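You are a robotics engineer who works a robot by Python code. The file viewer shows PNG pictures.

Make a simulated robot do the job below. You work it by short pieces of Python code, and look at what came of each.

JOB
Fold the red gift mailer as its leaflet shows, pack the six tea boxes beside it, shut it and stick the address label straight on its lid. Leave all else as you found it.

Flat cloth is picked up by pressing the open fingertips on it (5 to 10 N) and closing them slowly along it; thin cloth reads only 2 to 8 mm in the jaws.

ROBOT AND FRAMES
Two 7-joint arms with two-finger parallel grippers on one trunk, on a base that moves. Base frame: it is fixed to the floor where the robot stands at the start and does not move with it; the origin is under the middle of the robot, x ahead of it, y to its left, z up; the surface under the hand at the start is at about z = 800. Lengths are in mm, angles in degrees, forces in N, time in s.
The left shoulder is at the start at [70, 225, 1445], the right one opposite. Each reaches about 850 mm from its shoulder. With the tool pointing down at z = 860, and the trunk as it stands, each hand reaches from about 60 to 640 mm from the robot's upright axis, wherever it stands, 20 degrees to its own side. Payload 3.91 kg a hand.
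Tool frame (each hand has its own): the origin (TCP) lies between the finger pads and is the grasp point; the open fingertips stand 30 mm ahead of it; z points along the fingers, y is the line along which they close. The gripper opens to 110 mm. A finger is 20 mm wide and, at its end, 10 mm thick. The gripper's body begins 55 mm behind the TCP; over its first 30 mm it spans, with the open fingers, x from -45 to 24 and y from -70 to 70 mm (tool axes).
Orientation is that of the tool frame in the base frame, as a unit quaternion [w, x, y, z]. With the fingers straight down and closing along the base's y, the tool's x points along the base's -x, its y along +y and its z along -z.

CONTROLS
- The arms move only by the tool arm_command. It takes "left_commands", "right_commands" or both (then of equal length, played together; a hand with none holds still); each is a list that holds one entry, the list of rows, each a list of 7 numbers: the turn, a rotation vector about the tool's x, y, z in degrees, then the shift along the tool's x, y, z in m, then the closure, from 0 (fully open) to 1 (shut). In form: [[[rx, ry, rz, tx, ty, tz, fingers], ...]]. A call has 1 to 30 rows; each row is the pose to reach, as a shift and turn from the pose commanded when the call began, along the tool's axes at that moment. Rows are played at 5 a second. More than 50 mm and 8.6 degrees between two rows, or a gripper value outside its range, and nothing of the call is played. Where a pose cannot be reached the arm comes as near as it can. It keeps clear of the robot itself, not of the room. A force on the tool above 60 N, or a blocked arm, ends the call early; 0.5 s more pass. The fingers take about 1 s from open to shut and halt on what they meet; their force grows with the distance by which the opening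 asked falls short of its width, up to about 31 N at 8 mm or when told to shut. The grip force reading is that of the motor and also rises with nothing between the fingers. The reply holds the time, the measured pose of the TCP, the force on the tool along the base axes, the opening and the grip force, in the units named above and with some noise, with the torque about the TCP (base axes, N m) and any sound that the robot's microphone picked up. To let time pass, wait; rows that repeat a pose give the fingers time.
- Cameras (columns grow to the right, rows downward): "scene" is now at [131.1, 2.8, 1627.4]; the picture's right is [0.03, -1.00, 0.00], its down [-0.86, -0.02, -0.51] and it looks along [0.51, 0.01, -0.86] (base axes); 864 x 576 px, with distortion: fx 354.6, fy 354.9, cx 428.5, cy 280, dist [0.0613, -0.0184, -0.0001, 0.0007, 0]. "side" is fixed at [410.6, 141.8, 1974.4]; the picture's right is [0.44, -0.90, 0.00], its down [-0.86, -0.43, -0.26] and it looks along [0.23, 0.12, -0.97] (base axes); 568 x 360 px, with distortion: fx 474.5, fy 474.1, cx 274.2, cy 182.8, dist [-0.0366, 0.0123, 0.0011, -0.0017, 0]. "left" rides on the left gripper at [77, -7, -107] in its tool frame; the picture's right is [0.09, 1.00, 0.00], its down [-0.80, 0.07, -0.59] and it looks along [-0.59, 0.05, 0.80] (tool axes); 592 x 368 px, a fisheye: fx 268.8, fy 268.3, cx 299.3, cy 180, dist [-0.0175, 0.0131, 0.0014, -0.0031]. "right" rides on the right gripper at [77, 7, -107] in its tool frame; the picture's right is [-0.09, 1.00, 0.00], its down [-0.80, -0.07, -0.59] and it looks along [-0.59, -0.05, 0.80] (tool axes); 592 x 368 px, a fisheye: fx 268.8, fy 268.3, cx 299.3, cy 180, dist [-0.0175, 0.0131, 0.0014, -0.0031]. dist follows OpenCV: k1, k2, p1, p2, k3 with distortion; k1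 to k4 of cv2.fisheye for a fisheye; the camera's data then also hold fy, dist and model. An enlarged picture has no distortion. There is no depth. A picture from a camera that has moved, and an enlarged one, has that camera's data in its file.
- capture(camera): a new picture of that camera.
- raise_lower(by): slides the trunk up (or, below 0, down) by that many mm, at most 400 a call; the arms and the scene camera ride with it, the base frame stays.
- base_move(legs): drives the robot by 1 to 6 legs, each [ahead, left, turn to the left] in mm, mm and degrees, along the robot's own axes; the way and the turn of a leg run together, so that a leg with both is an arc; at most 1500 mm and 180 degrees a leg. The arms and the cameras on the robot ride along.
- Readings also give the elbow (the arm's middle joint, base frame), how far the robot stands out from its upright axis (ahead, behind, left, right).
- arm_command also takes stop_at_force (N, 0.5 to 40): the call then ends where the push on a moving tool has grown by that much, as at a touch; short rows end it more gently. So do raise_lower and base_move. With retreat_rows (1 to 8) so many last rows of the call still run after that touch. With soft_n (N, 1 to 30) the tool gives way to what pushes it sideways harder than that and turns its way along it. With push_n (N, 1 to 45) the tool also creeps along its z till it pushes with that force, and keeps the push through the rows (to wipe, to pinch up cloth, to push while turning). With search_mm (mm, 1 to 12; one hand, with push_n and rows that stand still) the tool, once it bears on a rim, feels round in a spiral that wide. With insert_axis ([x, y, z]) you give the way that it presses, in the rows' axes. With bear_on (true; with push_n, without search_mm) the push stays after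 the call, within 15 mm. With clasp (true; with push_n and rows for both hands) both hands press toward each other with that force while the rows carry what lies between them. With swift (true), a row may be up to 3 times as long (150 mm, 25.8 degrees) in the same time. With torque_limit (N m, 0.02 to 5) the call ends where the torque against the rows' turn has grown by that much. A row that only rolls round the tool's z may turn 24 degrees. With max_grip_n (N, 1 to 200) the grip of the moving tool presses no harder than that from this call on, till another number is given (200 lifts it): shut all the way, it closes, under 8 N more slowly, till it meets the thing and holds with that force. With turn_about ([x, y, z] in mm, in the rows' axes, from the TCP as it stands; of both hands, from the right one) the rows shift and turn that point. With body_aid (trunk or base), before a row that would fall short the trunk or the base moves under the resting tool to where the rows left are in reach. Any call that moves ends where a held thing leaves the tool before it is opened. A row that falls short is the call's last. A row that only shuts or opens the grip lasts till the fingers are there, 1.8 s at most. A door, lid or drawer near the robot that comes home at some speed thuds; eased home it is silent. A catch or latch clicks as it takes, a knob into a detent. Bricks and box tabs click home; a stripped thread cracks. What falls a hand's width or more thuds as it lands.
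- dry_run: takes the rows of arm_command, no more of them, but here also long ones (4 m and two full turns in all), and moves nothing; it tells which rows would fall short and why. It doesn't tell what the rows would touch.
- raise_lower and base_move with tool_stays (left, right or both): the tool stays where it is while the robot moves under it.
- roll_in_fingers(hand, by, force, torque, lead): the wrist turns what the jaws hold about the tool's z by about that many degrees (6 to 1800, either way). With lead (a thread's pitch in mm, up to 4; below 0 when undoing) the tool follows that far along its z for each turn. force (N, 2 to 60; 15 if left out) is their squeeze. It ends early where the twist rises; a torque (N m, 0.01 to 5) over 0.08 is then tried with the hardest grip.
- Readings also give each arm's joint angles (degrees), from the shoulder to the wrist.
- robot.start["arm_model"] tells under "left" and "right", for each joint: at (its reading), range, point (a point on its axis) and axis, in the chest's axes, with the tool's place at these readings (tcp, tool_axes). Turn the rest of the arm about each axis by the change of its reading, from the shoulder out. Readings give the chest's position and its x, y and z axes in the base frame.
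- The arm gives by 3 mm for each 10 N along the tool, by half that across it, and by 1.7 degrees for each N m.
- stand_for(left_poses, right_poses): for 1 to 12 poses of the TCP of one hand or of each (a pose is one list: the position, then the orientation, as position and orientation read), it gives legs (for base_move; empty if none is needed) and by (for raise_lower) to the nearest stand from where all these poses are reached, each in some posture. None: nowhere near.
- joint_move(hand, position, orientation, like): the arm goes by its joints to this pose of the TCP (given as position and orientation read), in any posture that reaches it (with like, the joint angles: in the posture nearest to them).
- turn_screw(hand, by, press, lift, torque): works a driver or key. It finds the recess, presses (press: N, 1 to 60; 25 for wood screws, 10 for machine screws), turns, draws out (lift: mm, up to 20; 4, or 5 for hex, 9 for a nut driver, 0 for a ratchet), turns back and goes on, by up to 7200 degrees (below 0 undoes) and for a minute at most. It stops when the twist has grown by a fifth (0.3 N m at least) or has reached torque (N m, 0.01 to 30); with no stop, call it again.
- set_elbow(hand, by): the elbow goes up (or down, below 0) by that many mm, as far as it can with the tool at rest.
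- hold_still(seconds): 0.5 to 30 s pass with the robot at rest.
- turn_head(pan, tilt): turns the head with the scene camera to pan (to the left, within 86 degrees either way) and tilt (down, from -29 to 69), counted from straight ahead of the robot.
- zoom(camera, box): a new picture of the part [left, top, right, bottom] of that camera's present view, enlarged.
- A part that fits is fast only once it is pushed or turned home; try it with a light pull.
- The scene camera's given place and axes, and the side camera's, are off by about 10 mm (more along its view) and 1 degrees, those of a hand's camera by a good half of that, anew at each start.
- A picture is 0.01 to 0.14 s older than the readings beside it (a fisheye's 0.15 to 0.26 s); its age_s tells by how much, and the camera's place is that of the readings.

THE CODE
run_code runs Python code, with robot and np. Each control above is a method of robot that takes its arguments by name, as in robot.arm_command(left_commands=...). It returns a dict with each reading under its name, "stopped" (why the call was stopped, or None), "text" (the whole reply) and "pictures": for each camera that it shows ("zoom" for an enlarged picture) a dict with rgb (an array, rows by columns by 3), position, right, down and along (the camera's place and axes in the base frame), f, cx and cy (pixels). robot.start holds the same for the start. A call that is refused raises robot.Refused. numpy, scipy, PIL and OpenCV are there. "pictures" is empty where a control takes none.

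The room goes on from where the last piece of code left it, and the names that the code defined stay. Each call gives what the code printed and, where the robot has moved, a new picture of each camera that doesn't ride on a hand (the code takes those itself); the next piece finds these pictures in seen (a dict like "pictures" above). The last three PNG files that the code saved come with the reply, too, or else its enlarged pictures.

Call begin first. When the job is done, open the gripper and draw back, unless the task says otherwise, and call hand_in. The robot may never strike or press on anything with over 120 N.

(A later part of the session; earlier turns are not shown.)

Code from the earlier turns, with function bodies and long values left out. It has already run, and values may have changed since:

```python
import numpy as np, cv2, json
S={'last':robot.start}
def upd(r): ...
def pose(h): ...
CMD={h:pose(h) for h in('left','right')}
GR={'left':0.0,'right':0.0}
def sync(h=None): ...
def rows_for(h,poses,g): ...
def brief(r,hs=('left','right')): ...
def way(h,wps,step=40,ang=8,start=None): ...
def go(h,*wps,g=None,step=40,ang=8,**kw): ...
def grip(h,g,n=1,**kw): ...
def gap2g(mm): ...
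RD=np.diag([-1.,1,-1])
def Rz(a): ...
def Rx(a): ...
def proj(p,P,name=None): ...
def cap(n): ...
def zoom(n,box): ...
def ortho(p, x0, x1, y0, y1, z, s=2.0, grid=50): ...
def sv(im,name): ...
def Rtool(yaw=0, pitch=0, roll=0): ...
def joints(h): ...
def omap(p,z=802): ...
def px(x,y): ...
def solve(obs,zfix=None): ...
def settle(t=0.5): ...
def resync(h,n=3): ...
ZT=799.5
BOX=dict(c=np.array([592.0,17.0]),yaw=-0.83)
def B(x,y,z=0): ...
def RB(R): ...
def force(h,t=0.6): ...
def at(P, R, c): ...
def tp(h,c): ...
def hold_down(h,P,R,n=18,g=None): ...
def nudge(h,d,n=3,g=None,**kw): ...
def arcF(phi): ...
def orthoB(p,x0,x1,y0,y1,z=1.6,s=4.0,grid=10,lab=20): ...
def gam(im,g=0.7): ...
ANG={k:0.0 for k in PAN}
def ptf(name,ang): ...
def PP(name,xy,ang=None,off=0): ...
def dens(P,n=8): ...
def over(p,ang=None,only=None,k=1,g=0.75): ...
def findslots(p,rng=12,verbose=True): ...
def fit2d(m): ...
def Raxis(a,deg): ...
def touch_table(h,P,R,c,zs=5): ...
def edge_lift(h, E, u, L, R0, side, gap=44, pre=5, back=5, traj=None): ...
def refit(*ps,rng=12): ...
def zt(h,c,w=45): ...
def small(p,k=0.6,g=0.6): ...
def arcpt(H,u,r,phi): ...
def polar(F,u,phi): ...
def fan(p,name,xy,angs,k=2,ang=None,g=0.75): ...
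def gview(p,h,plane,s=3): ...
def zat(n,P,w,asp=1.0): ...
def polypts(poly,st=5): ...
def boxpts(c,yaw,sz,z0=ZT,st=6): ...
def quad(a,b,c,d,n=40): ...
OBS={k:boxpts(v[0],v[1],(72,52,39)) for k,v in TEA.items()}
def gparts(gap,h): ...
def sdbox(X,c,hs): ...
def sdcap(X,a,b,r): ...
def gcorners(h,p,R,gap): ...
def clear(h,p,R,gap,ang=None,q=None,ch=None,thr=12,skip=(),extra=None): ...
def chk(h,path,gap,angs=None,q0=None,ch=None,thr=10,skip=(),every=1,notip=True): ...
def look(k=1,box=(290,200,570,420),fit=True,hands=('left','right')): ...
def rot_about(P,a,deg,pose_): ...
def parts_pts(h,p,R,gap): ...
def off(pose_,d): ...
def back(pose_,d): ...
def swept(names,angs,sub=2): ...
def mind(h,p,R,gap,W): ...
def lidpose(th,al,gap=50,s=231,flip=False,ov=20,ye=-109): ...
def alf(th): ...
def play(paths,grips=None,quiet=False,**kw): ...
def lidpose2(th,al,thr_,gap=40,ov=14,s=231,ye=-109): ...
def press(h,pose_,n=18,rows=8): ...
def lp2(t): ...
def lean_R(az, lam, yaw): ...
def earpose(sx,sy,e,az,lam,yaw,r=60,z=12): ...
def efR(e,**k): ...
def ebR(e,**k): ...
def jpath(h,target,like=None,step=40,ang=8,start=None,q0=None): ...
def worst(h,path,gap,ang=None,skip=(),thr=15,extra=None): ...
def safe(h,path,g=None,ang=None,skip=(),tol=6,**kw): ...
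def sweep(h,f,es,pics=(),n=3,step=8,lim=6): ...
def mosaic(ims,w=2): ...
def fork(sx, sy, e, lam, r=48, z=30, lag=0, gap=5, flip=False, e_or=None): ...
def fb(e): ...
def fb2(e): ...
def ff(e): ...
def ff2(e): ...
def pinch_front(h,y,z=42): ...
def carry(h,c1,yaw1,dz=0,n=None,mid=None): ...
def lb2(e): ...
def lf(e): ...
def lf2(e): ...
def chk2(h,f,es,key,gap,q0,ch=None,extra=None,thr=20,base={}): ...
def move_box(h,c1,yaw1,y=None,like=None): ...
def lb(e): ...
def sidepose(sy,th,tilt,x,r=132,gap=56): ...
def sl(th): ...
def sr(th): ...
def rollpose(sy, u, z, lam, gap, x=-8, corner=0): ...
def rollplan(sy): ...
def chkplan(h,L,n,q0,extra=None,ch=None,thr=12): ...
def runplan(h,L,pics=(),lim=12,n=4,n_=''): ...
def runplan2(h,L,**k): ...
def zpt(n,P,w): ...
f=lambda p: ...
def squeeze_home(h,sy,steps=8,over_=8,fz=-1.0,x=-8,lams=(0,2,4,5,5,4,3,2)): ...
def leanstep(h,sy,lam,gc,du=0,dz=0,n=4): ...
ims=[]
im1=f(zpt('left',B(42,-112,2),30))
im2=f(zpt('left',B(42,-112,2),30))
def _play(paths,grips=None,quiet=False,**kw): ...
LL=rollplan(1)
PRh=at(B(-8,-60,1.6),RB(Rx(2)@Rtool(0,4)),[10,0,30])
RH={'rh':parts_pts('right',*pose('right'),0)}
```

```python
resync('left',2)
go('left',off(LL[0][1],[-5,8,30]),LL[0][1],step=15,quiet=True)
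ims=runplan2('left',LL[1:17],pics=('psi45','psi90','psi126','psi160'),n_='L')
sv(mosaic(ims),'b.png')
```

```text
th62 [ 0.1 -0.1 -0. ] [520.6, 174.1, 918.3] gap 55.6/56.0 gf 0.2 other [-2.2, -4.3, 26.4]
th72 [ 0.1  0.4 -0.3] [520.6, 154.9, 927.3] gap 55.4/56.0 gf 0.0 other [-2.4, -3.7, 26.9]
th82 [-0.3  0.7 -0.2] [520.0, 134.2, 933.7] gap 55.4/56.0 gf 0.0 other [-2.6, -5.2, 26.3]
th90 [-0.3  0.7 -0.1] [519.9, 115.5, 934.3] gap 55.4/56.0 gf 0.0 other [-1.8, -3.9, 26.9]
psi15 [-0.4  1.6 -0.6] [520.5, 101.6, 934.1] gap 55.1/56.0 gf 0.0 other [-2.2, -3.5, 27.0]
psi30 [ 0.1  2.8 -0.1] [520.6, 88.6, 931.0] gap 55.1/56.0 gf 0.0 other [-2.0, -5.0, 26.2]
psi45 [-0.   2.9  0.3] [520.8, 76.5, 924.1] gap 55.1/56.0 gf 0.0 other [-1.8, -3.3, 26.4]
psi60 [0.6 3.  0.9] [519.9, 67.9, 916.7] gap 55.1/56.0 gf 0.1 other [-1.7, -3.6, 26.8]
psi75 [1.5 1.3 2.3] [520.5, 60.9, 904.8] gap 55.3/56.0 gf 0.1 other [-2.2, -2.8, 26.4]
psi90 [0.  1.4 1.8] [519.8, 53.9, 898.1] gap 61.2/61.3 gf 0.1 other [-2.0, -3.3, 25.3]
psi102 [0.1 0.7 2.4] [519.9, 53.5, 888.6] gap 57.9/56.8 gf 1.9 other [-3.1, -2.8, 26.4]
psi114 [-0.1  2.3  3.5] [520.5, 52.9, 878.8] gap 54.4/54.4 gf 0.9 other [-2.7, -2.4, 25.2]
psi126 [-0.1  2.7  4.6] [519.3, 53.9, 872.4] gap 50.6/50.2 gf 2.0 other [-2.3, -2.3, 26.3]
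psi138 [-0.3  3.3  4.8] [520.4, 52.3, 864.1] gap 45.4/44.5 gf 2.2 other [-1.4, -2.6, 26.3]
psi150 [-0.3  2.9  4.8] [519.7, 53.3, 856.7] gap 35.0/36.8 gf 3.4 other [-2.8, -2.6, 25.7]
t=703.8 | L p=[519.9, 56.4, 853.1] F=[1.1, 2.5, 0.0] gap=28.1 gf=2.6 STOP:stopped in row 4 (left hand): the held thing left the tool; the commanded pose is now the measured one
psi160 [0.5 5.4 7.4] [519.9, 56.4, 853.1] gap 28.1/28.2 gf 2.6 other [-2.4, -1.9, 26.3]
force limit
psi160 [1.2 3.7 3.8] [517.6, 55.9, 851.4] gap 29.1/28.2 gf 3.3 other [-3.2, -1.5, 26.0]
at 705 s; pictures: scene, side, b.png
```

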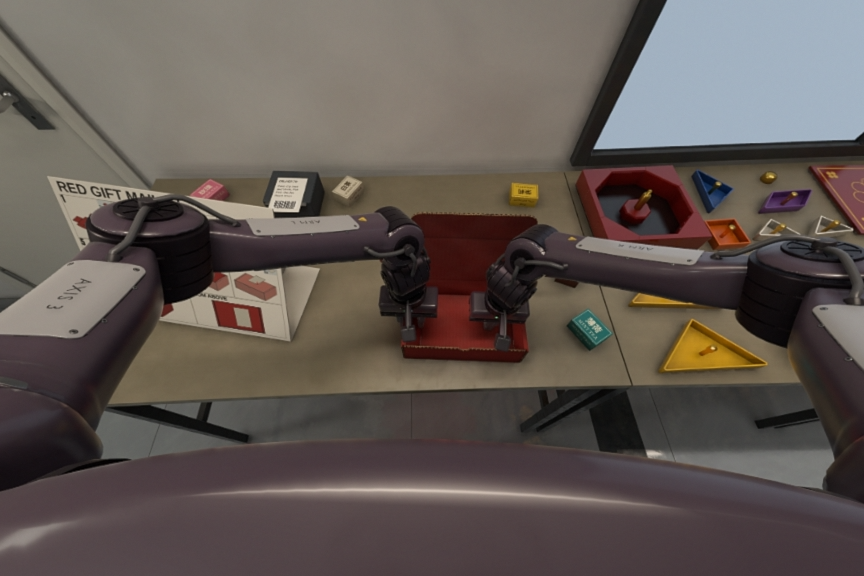

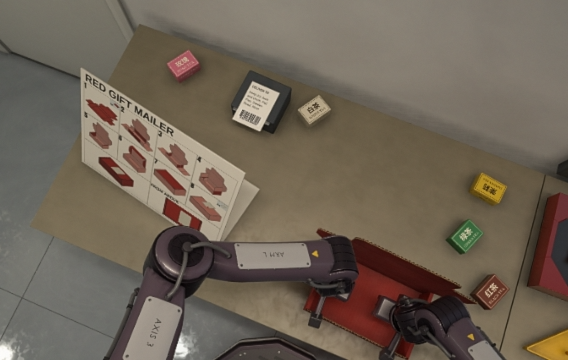

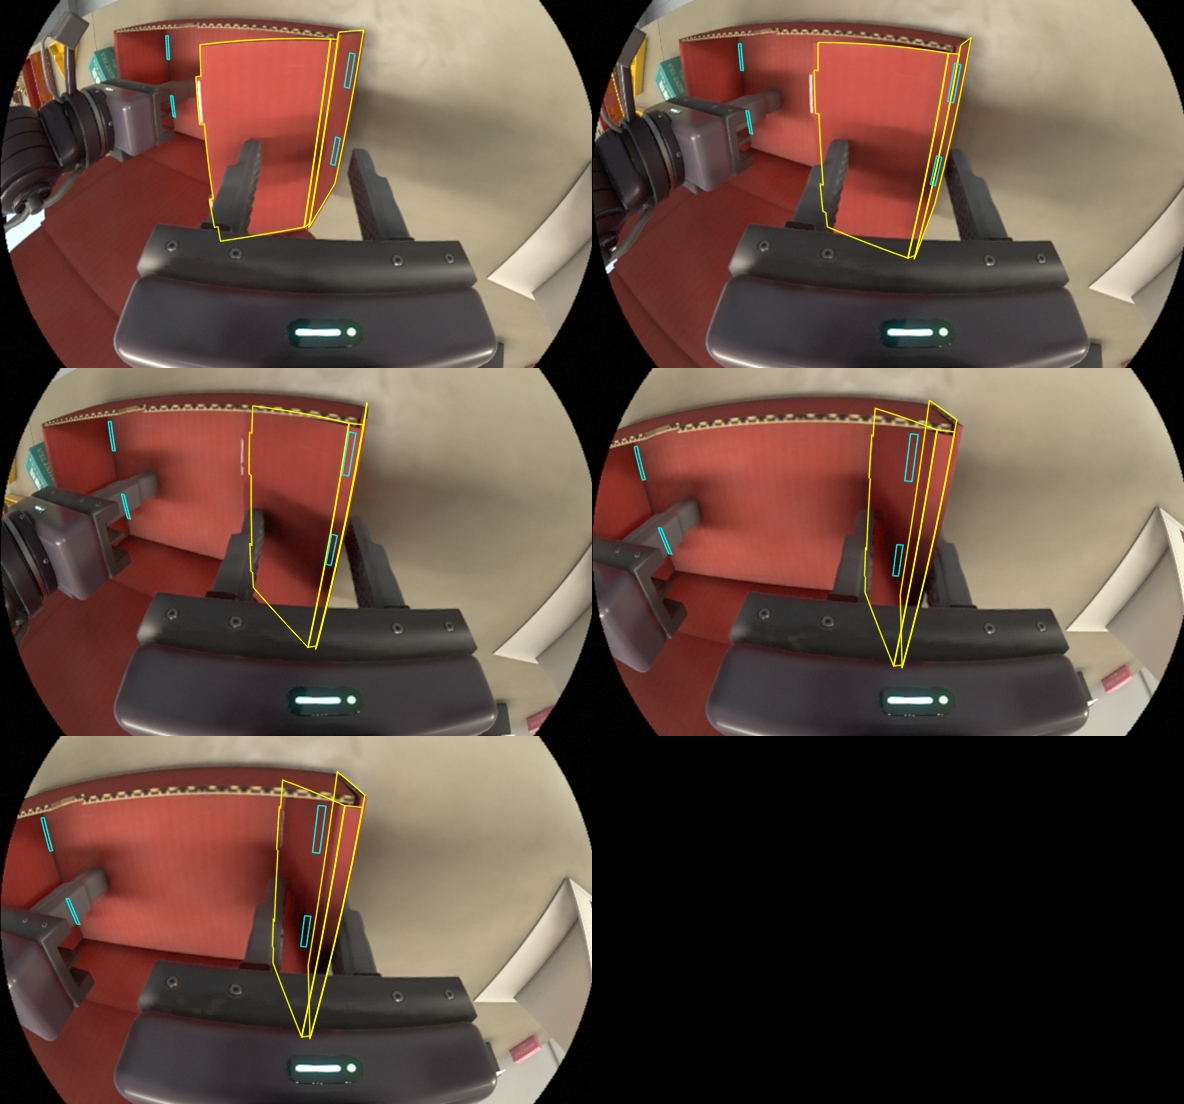

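```python
squeeze_home('left',1,7,over_=8,lams=(0,1,2,2,2,1,0))
p2=zpt('right',B(42,112,2),30); p1=zpt('left',B(-50,117,20),40)
sv(np.hstack([f(p1),f(p2)]),'a.png')
```

```text
0 0 [1.97, 6.03, 2.19] [518.2, 58.3, 851.4] gap 24.9 gf 15.6
1 1 [1.06, 4.54, 1.13] [518.0, 59.3, 851.5] gap 22.4 gf 16.8
2 2 [0.12, 4.57, 1.99] [518.9, 62.2, 851.8] gap 19.4 gf 18.6
3 2 [0.21, 2.41, -1.28] [519.5, 63.2, 851.7] gap 17.2 gf 17.8
4 2 [-0.23, 3.47, -0.14] [519.0, 63.1, 853.1] gap 14.2 gf 19.4
5 1 [-0.08, 4.6, 1.0] [519.3, 65.9, 852.7] gap 9.9 gf 16.2
at 714 s; pictures: scene, side, a.png
```

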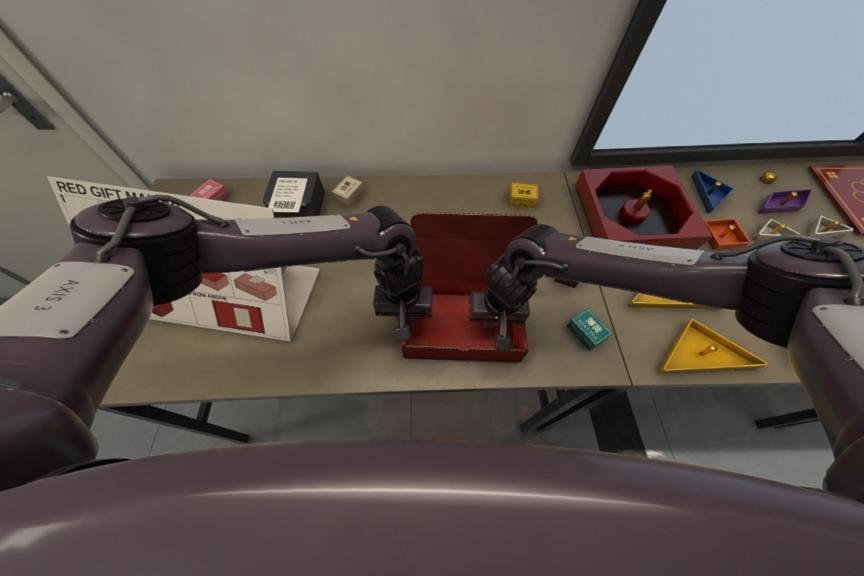

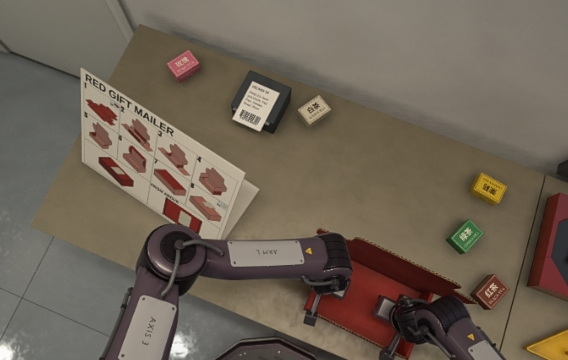

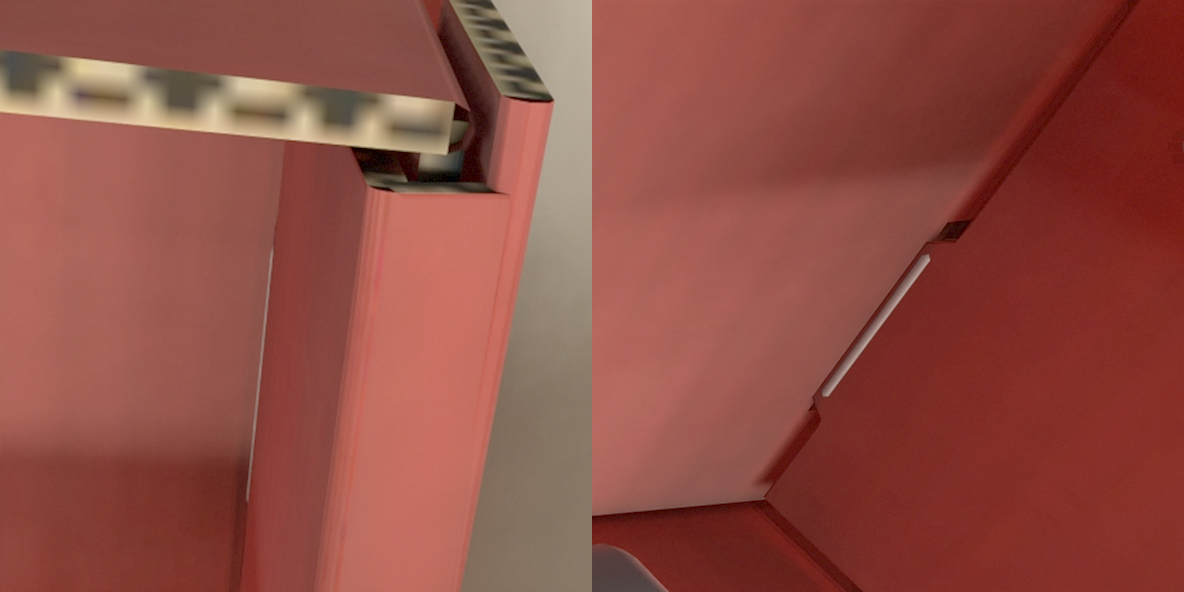

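```python
leanstep('left',1,0,4,du=-1.0); leanstep('left',1,-1.5,3,du=-0.5)
ims=[f(zpt('right',B(42,112,2),30))]; tot=0
for i in range(7):
    leanstep('left',1,-1.5,4,dz=-2.0,n=3); tot+=2
    if 'click' in S['last']['text'] or S['last']['left_mean force'][2]>30: break
leanstep('left',1,-1.5,4,dz=-1.5,n=3)
ims.append(f(zpt('right',B(42,112,2),30)))
sv(np.hstack(ims),'a.png')
```

```text
0 4 [-0.4, 3.22, 0.38] [519.3, 65.6, 852.6] gap 9.5 gf 20.3
-1.5 3 [-0.14, 1.25, -1.34] [519.3, 65.9, 852.6] gap 9.0 gf 21.3
-1.5 4 [-1.29, 0.3, 4.78] [519.3, 65.9, 852.6] gap 9.0 gf 22.4
-1.5 4 [-2.42, 1.14, 9.48] [519.3, 65.9, 852.6] gap 9.0 gf 21.0
-1.5 4 [-3.17, 2.63, 13.59] [519.3, 65.8, 852.5] gap 9.0 gf 22.3
-1.5 4 [-4.35, 4.87, 19.34] [518.9, 66.2, 852.2] gap 9.0 gf 19.9
   >> heard: click, click
-1.5 4 [-4.79, 5.09, 22.31] [518.9, 66.1, 851.8] gap 9.0 gf 18.9
-1.5 4 [-5.46, 5.53, 25.78] [518.9, 66.1, 851.8] gap 9.0 gf 18.7
at 720 s; pictures: scene, side, a.png
```

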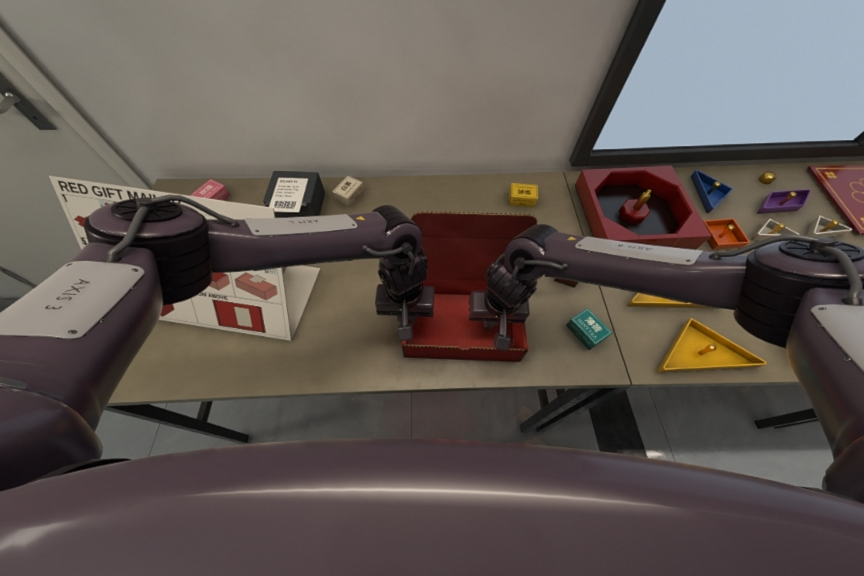

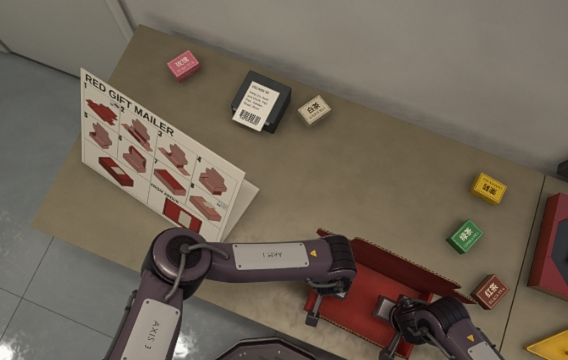

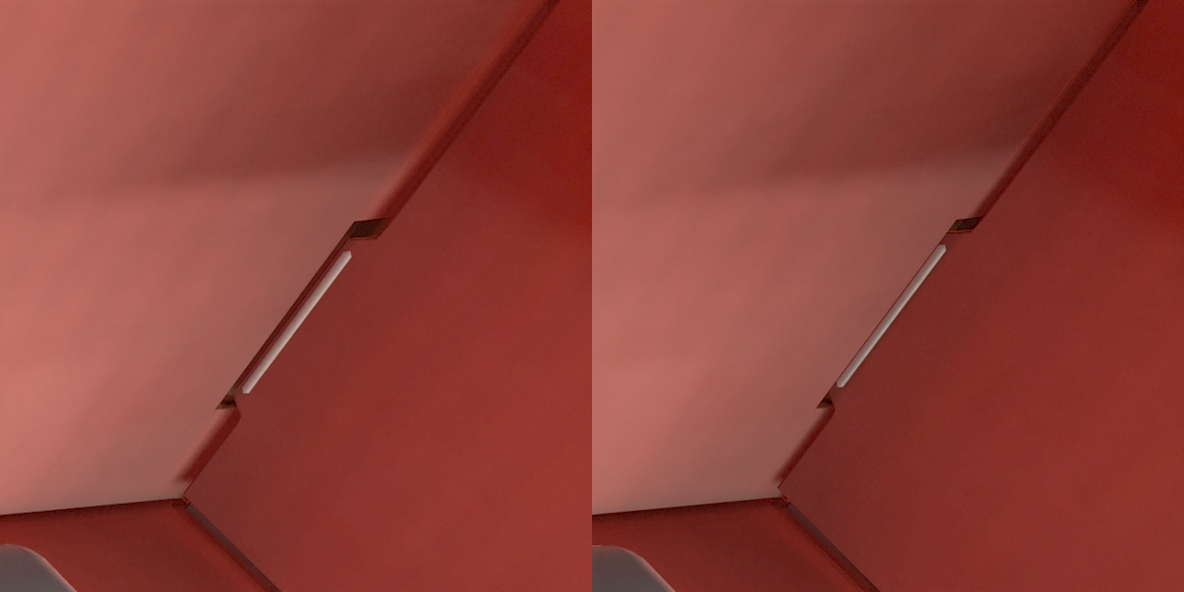

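```python
print(nudge('left',[0,0,7])); print(nudge('left',[0,0,2]))
grip('left',gap2g(13),4,quiet=True); grip('left',gap2g(30),3,quiet=True); resync('left',1)
ANG.update(outL=90,spL=90,inL=90,efL=90,ebL=90,front=90.5,back=90.3)
go('left',(CMD['left'][0]+[0,0,75],RB(RD)),step=15,quiet=True)
im1=f(zpt('right',B(42,112,2),30))
P=at(B(-3,120,77),RB(Rtool(0,3)),[10,0,30])
go('left',off(P,[0,0,18]),g=1.0,quiet=True); grip('left',1.0,2,quiet=True)
r=press('left',P,20); im2=f(zpt('right',B(42,112,2),30))
go('left',off(CMD['left'],[0,0,40]),quiet=True); im3=f(zpt('right',B(42,112,2),30))
sv(np.hstack([im1,im2,im3]),'a.png')
sync('right'); go('right',off(CMD['right'],[0,0,100]),quiet=True); resync('right',1)
P=at(B(-3,-120,77),RB(Rtool(0,3)),[10,0,30])
go('right',off(P,[0,0,20]),quiet=True); r=press('right',P,20)
go('right',off(CMD['right'],[0,0,40]),off(CMD['right'],[-60,-130,140]),quiet=True)
go('left',off(CMD['left'],[-90,60,100]),quiet=True)
sv(over(zoom('scene',[360,190,590,380])),'b.png')
```

```text
[-3.   1.2  8. ]
[-1.5  2.   1.9]
   >> heard: click, click
t=730.7 | L p=[530.5, 63.7, 905.8] F=[-4.1, 1.9, 19.2] gap=0.0 gf=22.4
t=738.1 | R p=[532.7, -174.8, 905.9] F=[-1.2, -1.1, 18.7] gap=0.2 gf=23.0
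   >> heard: click, click
at 741 s; pictures: scene, side, a.png, b.png
```

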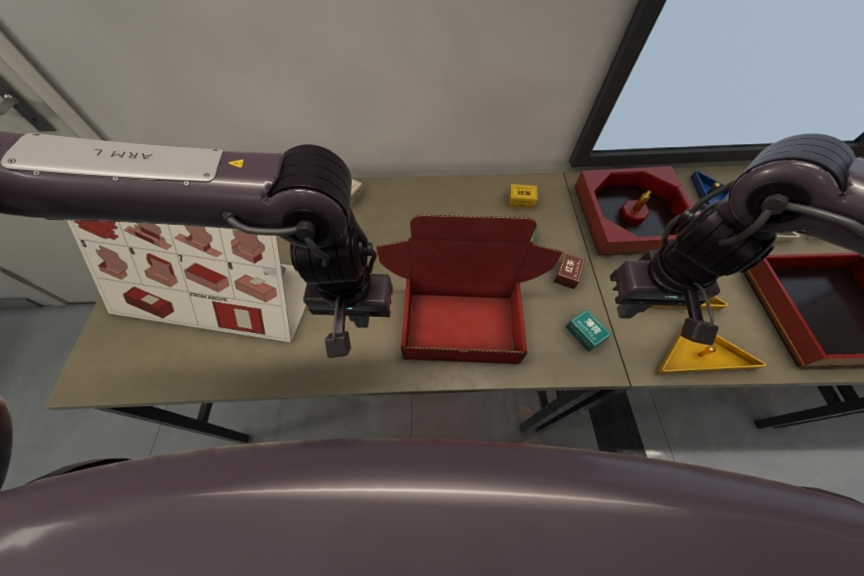

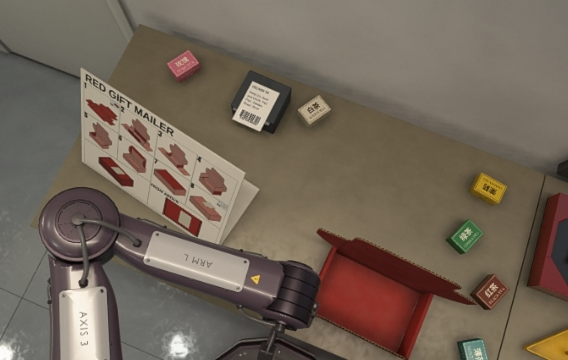

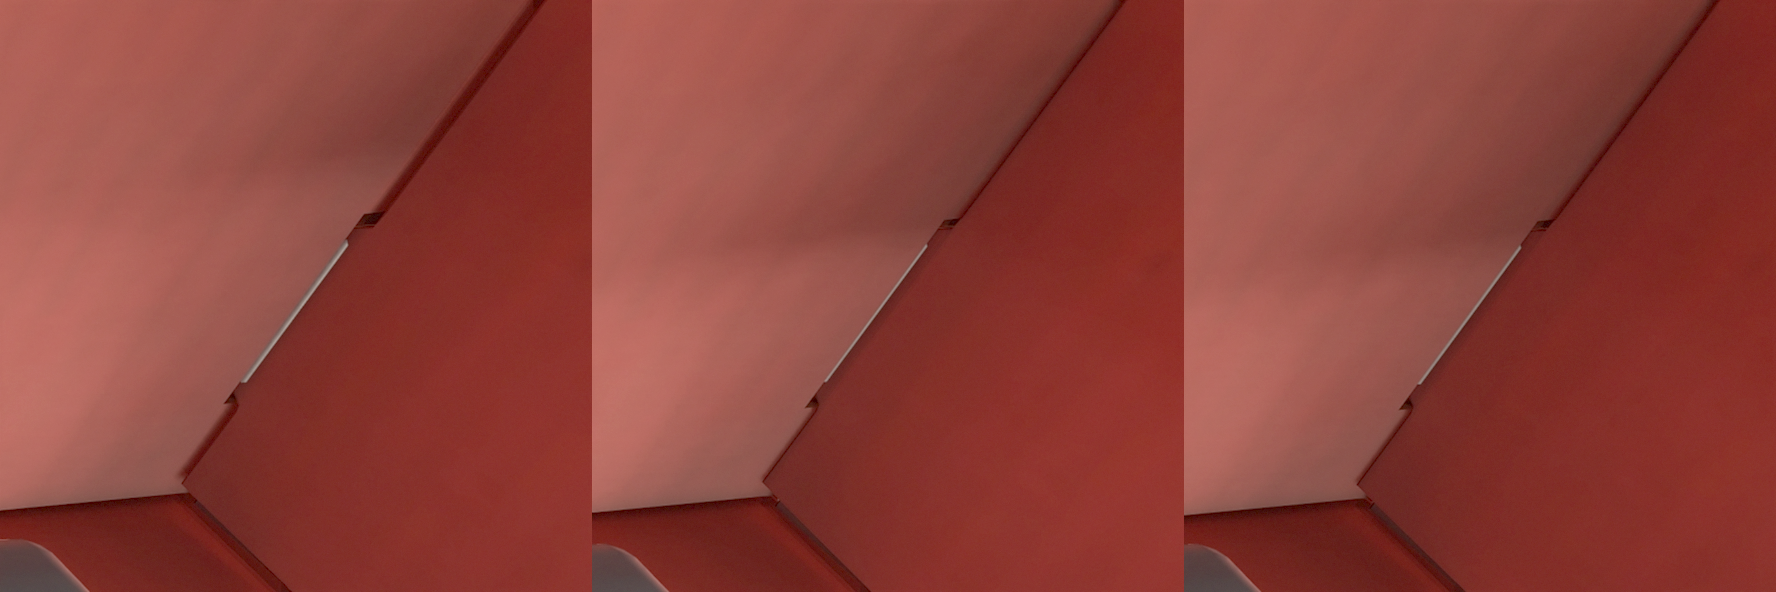

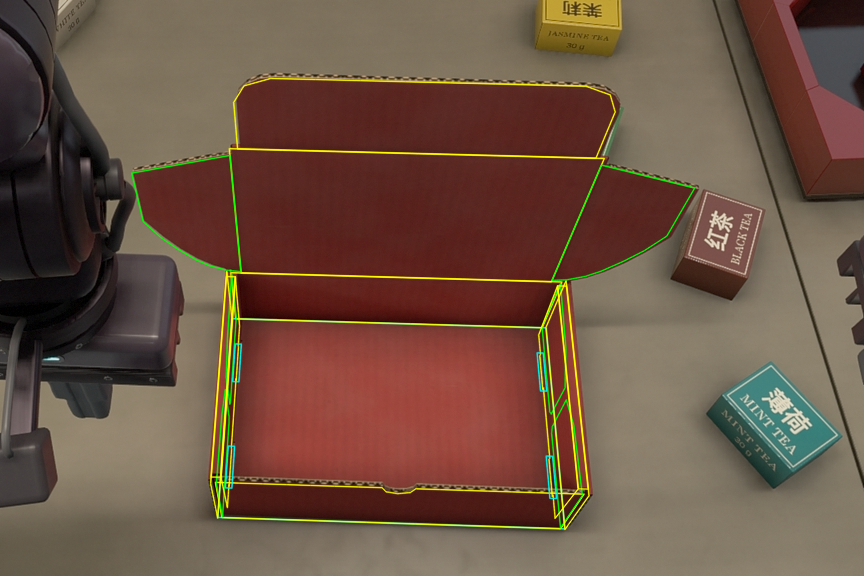

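```python
safe('right',jpath('right',([500,-320,930],Rtool(35,15))),g=gap2g(80)); resync('right',1)
pr=cap('right'); ps=zat('scene',np.array([600,-320,830.]),70,1.5)
zr=zpt('right',np.array([522,-328,830.]),75)
sv(gam(np.hstack([ortho(zr,460,590,-395,-265,z,4.5,10) for z in(836,)]+[ortho(ps,460,590,-395,-265,836,4.5,10)])),'a.png')
sv(gam(zr['rgb']),'b.png'); print(zr['position'])
```

```text
t=743.1 | R p=[499.2, -319.8, 922.5] F=[-0.4, -0.1, -0.4] gap=79.8 gf=0.0
[ 413.4 -373.2 1006.2]
at 744 s; pictures: scene, side, a.png, b.png
```

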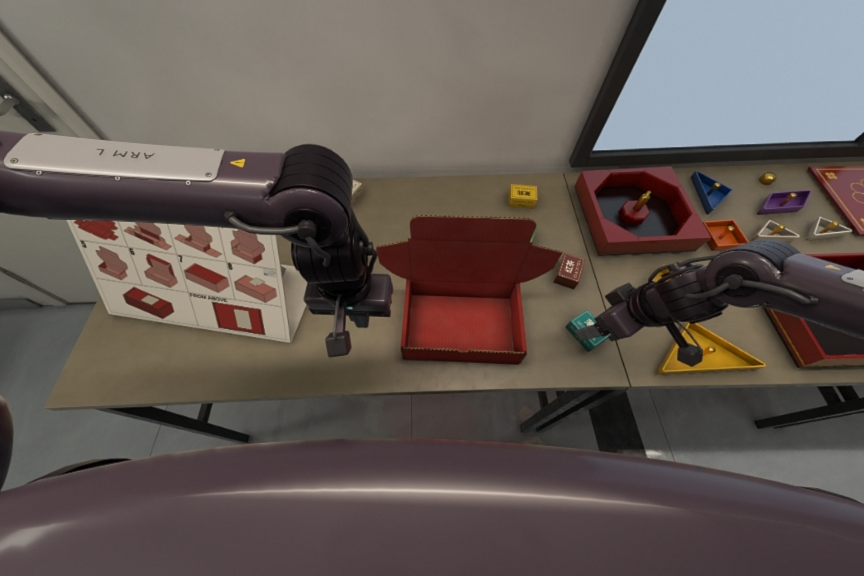

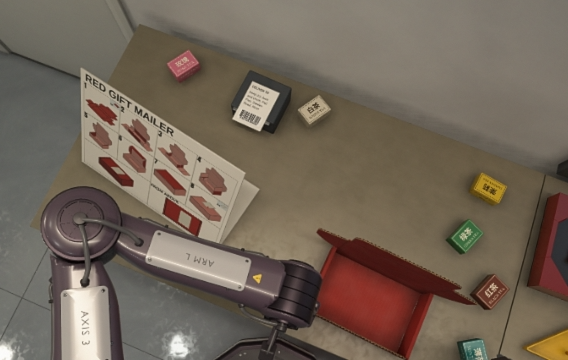

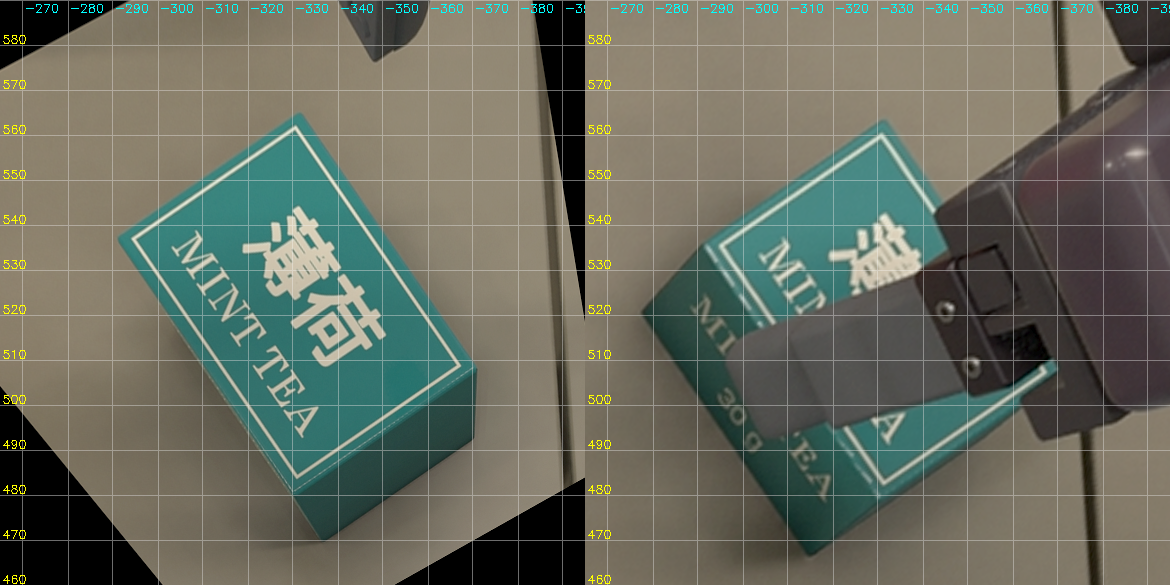

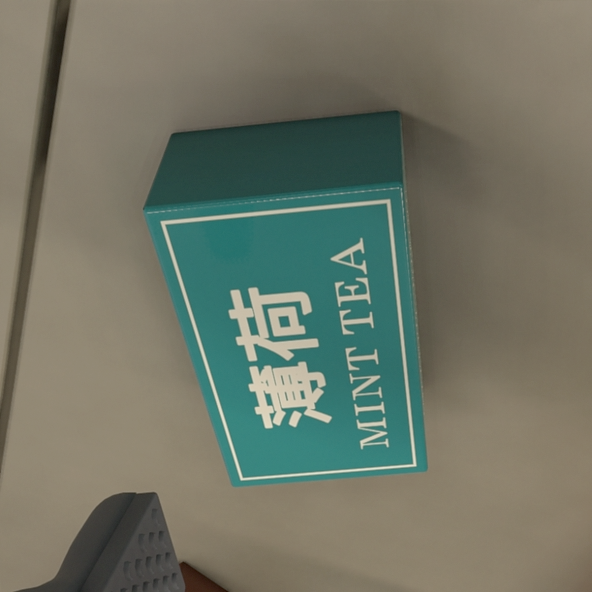

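```python
TH=32.0
TEA={'jasmine':((916.7,-231),84.7),'green':((776.7,-219),-21.6),'black':((676.2,-319.5),-21.6),'mint':((525,-330.5),34.6),'white':((916,253),-28),'rose':((885.6,624.2),-28)}
for k,v in TEA.items(): OBS[k]=boxpts(v[0],v[1],(71,51,33))
from scipy.ndimage import map_coordinates
def rectpts(a,b,n=25):
    t=np.linspace(-.9,.9,n); P=[];N=[]
    for s in(1,-1):
        P+=[np.c_[t*a,np.full(n,s*b)],np.c_[np.full(n,s*a),t*b]]; N+=[np.tile([0,s],(n,1)),np.tile([s,0],(n,1))]
    return np.vstack(P),np.vstack(N)
def findtea(p,c,yaw,z,rng=8):
    G=cv2.GaussianBlur(p['rgb'].astype(np.float32).mean(2),(0,0),0.8); P,N=rectpts(32.6,22.6)
    def sc(v):
        Q=Rz(yaw+v[2])[:2,:2]; out=[]
        for o in(0,1.3,-1.3):
            W=np.c_[(P*(1+v[3]/100)+N*o)@Q.T+np.array(c)+v[:2],np.full(len(P),z)]; uv=proj(p,W); out.append(map_coordinates(G,[uv[:,1],uv[:,0]],order=1,mode='nearest'))
        r=out[0]-(out[1]+out[2])/2; return abs(np.mean(np.clip(r,-25,25)))
    best=max(((sc(np.array([dx,dy,da,s])),dx,dy,da,s) for dx in np.arange(-rng,rng+.1,1) for dy in np.arange(-rng,rng+.1,1) for da in(-2,0,2) for s in(-2,0)))
    from scipy.optimize import minimize
    v0=np.array(best[1:],float); s=minimize(lambda v:-sc(v),v0,method='Nelder-Mead',options=dict(initial_simplex=np.vstack([v0,v0+np.eye(4)*0.6]),xatol=0.05,fatol=0.01))
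    return np.array(c)+s.x[:2],yaw+s.x[2],-s.fun,s.x[3]
def drawtea(p,c,yaw,z0=ZT,im=None):
    im=gam(p['rgb']).copy() if im is None else im
    C=np.array([(35,25),(35,-25),(-35,-25),(-35,25)])@Rz(yaw)[:2,:2].T+c
    for z in(z0+TH,):
        uv=proj(p,dens(np.c_[C,np.full(4,z)])); cv2.polylines(im,[(uv*16).astype(np.int32)],True,(255,0,255),1,cv2.LINE_AA,4)
    return im
def teapose(c,yaw,z0,pitch=18,dx=3): return at(np.r_[c,z0+11]+Rz(yaw)@[dx,0,0],Rtool(yaw,pitch),[0,0,30])
def seetea(h,name):
    c,yaw=TEA[name]; p=zpt(h,np.r_[c,ZT+TH],75); c2,y2,s,k=findtea(p,c,yaw,ZT+TH)
    print(name,'seen',c2,round(y2,1),'score %.1f scale %.1f'%(s,k),'was',c,yaw)
    if s>8: TEA[name]=(tuple(c2),y2)
    return drawtea(p,*TEA[name]),s
im,s=seetea('right','mint'); sv(im,'a.png')
```

```text
mint seen [ 523.9 -329.4] 34.4 score 25.0 scale 0.4 was (525, -330.5) 34.6
at 744 s; pictures: a.png
```

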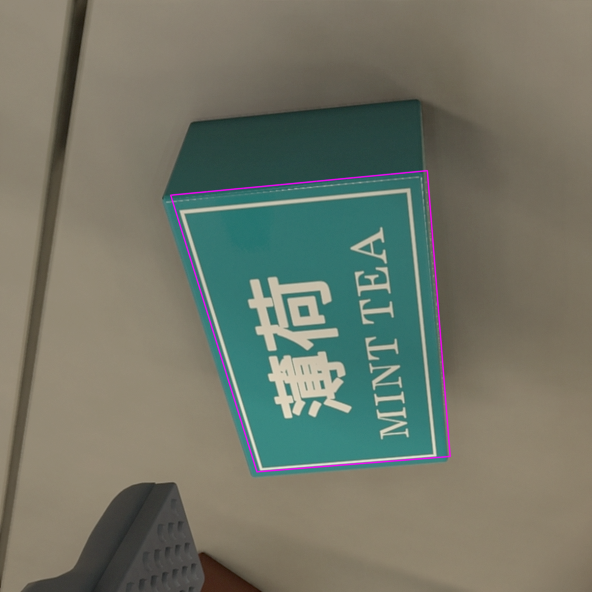

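```python
def findtea(p,c,yaw,z,rng=7,sg=1):
    G=cv2.GaussianBlur(p['rgb'].astype(np.float32).mean(2),(0,0),1.0); P,N=rectpts(32.7,22.7)
    def sc(v):
        Q=Rz(yaw+v[2])[:2,:2]; out=[]
        for o in(0,1.3,-1.3):
            W=np.c_[(P*(1+v[3]/100)+N*o)@Q.T+np.array(c)+v[:2],np.full(len(P),z)]; uv=proj(p,W); out.append(map_coordinates(G,[uv[:,1],uv[:,0]],order=1,mode='nearest'))
        r=np.minimum(sg*(out[0]-out[1]),sg*(out[0]-out[2])); return np.mean(np.clip(r,-5,60))
    best=max(((sc(np.array([dx,dy,da,0])),dx,dy,da,0) for dx in np.arange(-rng,rng+.1,.7) for dy in np.arange(-rng,rng+.1,.7) for da in(-2,-1,0,1,2)))
    from scipy.optimize import minimize
    v0=np.array(best[1:],float); s=minimize(lambda v:-sc(v),v0,method='Nelder-Mead',options=dict(initial_simplex=np.vstack([v0,v0+np.eye(4)*0.6]),xatol=0.05,fatol=0.01))
    return np.array(c)+s.x[:2],yaw+s.x[2],-s.fun,s.x[3]
def seetea(h,name):
    c,yaw=TEA[name]; p=zpt(h,np.r_[c,ZT+TH],75); c2,y2,s,k=findtea(p,c,yaw,ZT+TH,sg=-1 if name in('jasmine','white') else 1)
    print(name,'seen',c2,round(y2,1),'score %.1f scale %.1f'%(s,k),'was',np.round(c,1),round(yaw,1))
    if s>8: TEA[name]=(tuple(c2),y2)
    return drawtea(p,*TEA[name]),s
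def pick(h,name,pitch=18,flip=0):
    im,s=seetea(h,name); assert s>8
    c,yaw=TEA[name]; P=teapose(c,yaw+flip,ZT,pitch)
    safe(h,way(h,[off(P,[0,0,50])],step=25),g=gap2g(72),quiet=True); resync(h,2)
    safe(h,way(h,[off(P,[0,0,50]),P],step=12),skip=(name,),tol=4,quiet=True)
    r=grip(h,1.0,5,max_grip_n=10); assert 44<r[h+'_finger_gap']<53
    settle(); p,R=pose(h); T=Rz(yaw+flip); cc=np.r_[c,ZT]; loc=R.T@(cc-p); loc[1]=0
    HELD[h]=(name,loc,R.T@T); OBS.pop(name,None)
    go(h,off(CMD[h],[0,0,30]),step=10,quiet=True); return im
HELD={}
def heldpose(h,P,yaw):
    _,loc,RT=HELD[h]; return at(P,Rz(yaw)@RT.T,loc)
def place(h,bx,by):
    name=HELD[h][0]; P=heldpose(h,B(bx,by,2.7),BOX['yaw'])
    safe(h,way(h,[off(P,[-12,0,85])],step=25),quiet=True); resync(h,2)
    safe(h,way(h,[off(P,[-12,0,85]),off(P,[-3,0,40]),off(P,[0,0,4])],step=12),tol=3,quiet=True,skip=[k for k in OBS if k.startswith('in_')])
    F0=force(h)
    for i in range(9):
        F=nudge(h,[0,0,-0.8],n=2)-F0
        if F[2]>1.5: break
    print('down',i,F,(pose(h)[0]-P[0]))
    grip(h,gap2g(56),4,quiet=True)
    go(h,off(CMD[h],[-8,0,40]),off(CMD[h],[-25,0,100]),step=15,quiet=True)
    OBS['in_'+name]=boxpts(B(bx,by)[:2],BOX['yaw'],(70,50,32),ZT+2.7); TEA[name]=(tuple(B(bx,by)[:2]),BOX['yaw']); HELD.pop(h)
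im=pick('right','mint'); sv(im,'a.png')
go('right',off(CMD['right'],[-20,0,80]),quiet=True)
place('right',39.5,-68)
sv(drawtea(zoom('scene',[360,190,590,380]),*TEA['mint'],ZT+2.7),'b.png'); sv(drawtea(cap('right'),*TEA['mint'],ZT+2.7,over(cap('right'))),'c.png')
```

```text
mint seen [ 525.7 -329.8] 34.5 score 60.0 scale -0.1 was [ 523.9 -329.4] 34.4
t=750.2 | R p=[519.7, -334.8, 837.9] F=[0.2, -0.7, 1.3] gap=49.5 gf=8.8
down 4 [-0.3 -0.1  2.2] [ 0.8 -1.2  0.5]
at 766 s; pictures: scene, side, a.png, b.png, c.png
```

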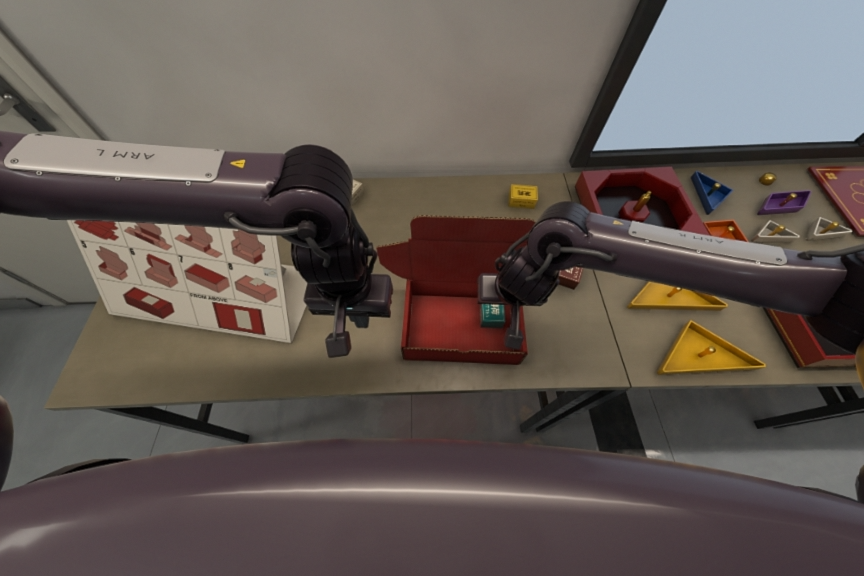

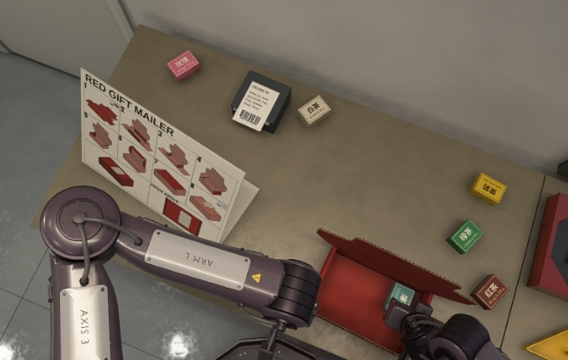

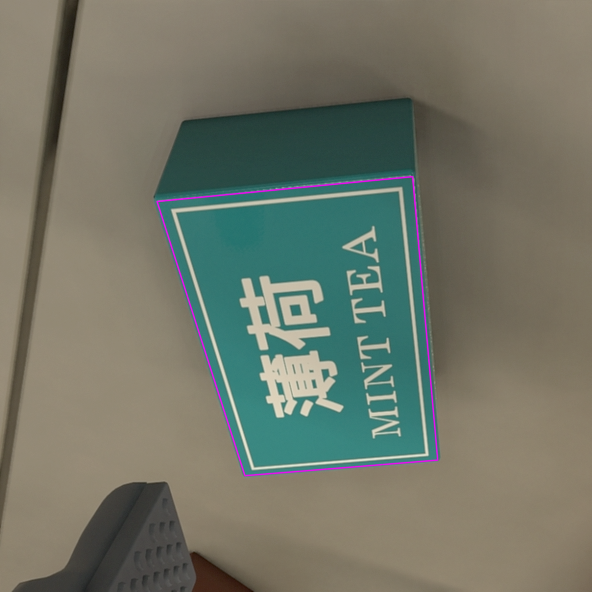

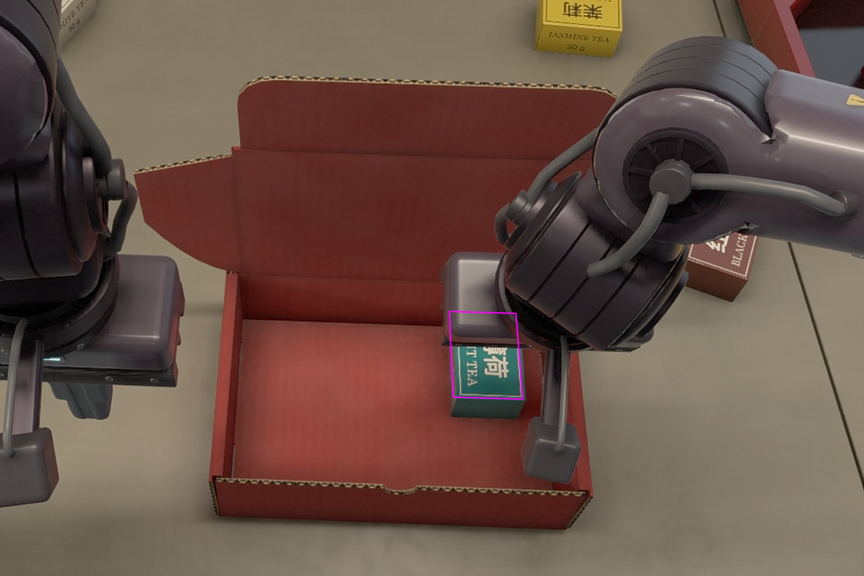

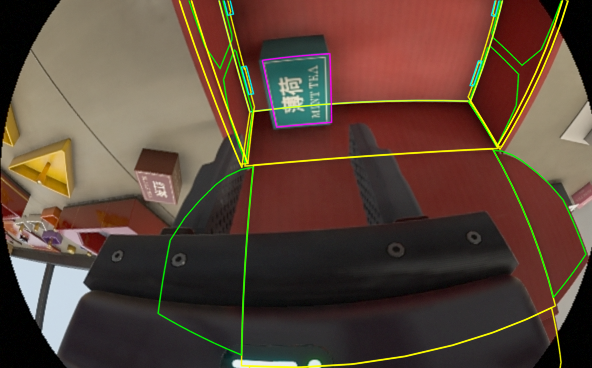

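```python
import inspect
print(TEA, TH, OBS.keys() if hasattr(OBS,'keys') else OBS)
p=cap('scene'); sv(p['rgb'],'s.png')
p2=cap('side'); sv(p2['rgb'],'s2.png')
```

```text
{'jasmine': ((916.7, -231), 84.7), 'green': ((776.7, -219), -21.6), 'black': ((676.2, -319.5), -21.6), 'mint': ((np.float64(565.3280735536129), np.float64(-123.0995787840249)), np.float64(-0.14475657621962312)), 'white': ((916, 253), -28), 'rose': ((885.6, 624.2), -28)} 32.0 dict_keys(['jasmine', 'green', 'black', 'white', 'rose', 'leaflet', 'disp', 'octa', 'tri', 'in_mint'])
at 766 s; pictures: s.png, s2.png
```

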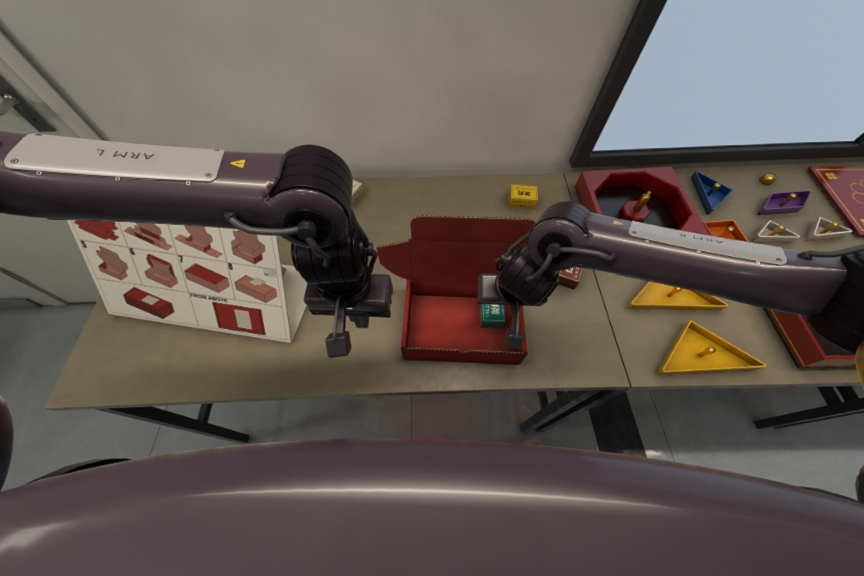

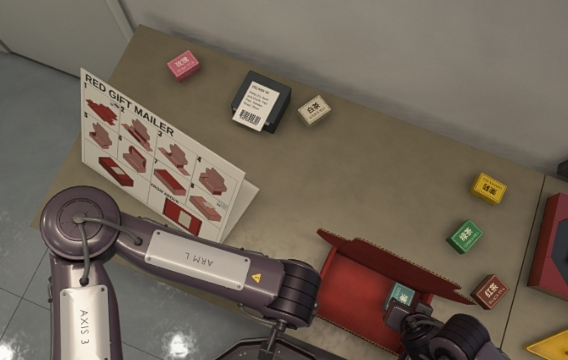

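```python
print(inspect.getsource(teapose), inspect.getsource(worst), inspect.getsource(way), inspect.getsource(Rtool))
print(pose('right'), joints('right'))
c,yaw=TEA['black']
Hv=(np.r_[c[0]-25,c[1],ZT+16+120],Rtool(yaw,15))
W=[(np.array([490,-140,960.]),CMD['right'][1]),(np.array([500,-325,960.]),Rtool(yaw,15)),Hv]
path=way('right',W,step=35)
print(worst('right',path,80,None,(),10))
```

```text
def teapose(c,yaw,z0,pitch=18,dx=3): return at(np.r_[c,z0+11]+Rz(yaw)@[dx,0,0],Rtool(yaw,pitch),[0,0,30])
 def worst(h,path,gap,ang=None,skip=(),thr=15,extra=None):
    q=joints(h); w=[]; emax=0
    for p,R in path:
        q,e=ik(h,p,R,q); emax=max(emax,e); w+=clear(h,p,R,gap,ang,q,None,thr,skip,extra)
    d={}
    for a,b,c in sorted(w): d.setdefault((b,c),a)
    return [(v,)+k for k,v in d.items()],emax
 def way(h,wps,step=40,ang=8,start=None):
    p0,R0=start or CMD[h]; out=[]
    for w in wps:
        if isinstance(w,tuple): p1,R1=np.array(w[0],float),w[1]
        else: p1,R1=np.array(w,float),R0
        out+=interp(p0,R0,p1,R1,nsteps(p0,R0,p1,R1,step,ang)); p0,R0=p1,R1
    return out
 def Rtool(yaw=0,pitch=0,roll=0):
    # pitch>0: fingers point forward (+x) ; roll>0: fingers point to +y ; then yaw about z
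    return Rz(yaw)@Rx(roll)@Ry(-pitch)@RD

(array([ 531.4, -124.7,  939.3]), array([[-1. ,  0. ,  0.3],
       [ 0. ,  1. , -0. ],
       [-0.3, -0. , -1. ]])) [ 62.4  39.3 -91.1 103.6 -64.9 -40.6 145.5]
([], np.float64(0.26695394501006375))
at 766 s; pictures: none, as the robot has not moved
```

```python
safe('right',path,g=gap2g(80),quiet=True); resync('right',2)
print(joints('right'))
im=pick('right','black'); sv(im,'a.png')
print(pose('right')[0], S['last']['right_finger_gap'])
p=cap('right'); sv(gam(p['rgb']),'b.png')
```

```text
[ 66.8  47.8 -87.5  75.2 -60.1 -21.9 133.5]
black seen [ 677.8 -317.2] -21.6 score 58.3 scale -0.7 was [ 676.2 -319.5] -21.6
t=777.5 | R p=[670.3, -314.0, 839.4] F=[-0.6, -0.3, 1.5] gap=49.3 gf=8.1
[ 670.2 -313.9  870. ] 49.3
at 779 s; pictures: scene, side, a.png, b.png
```

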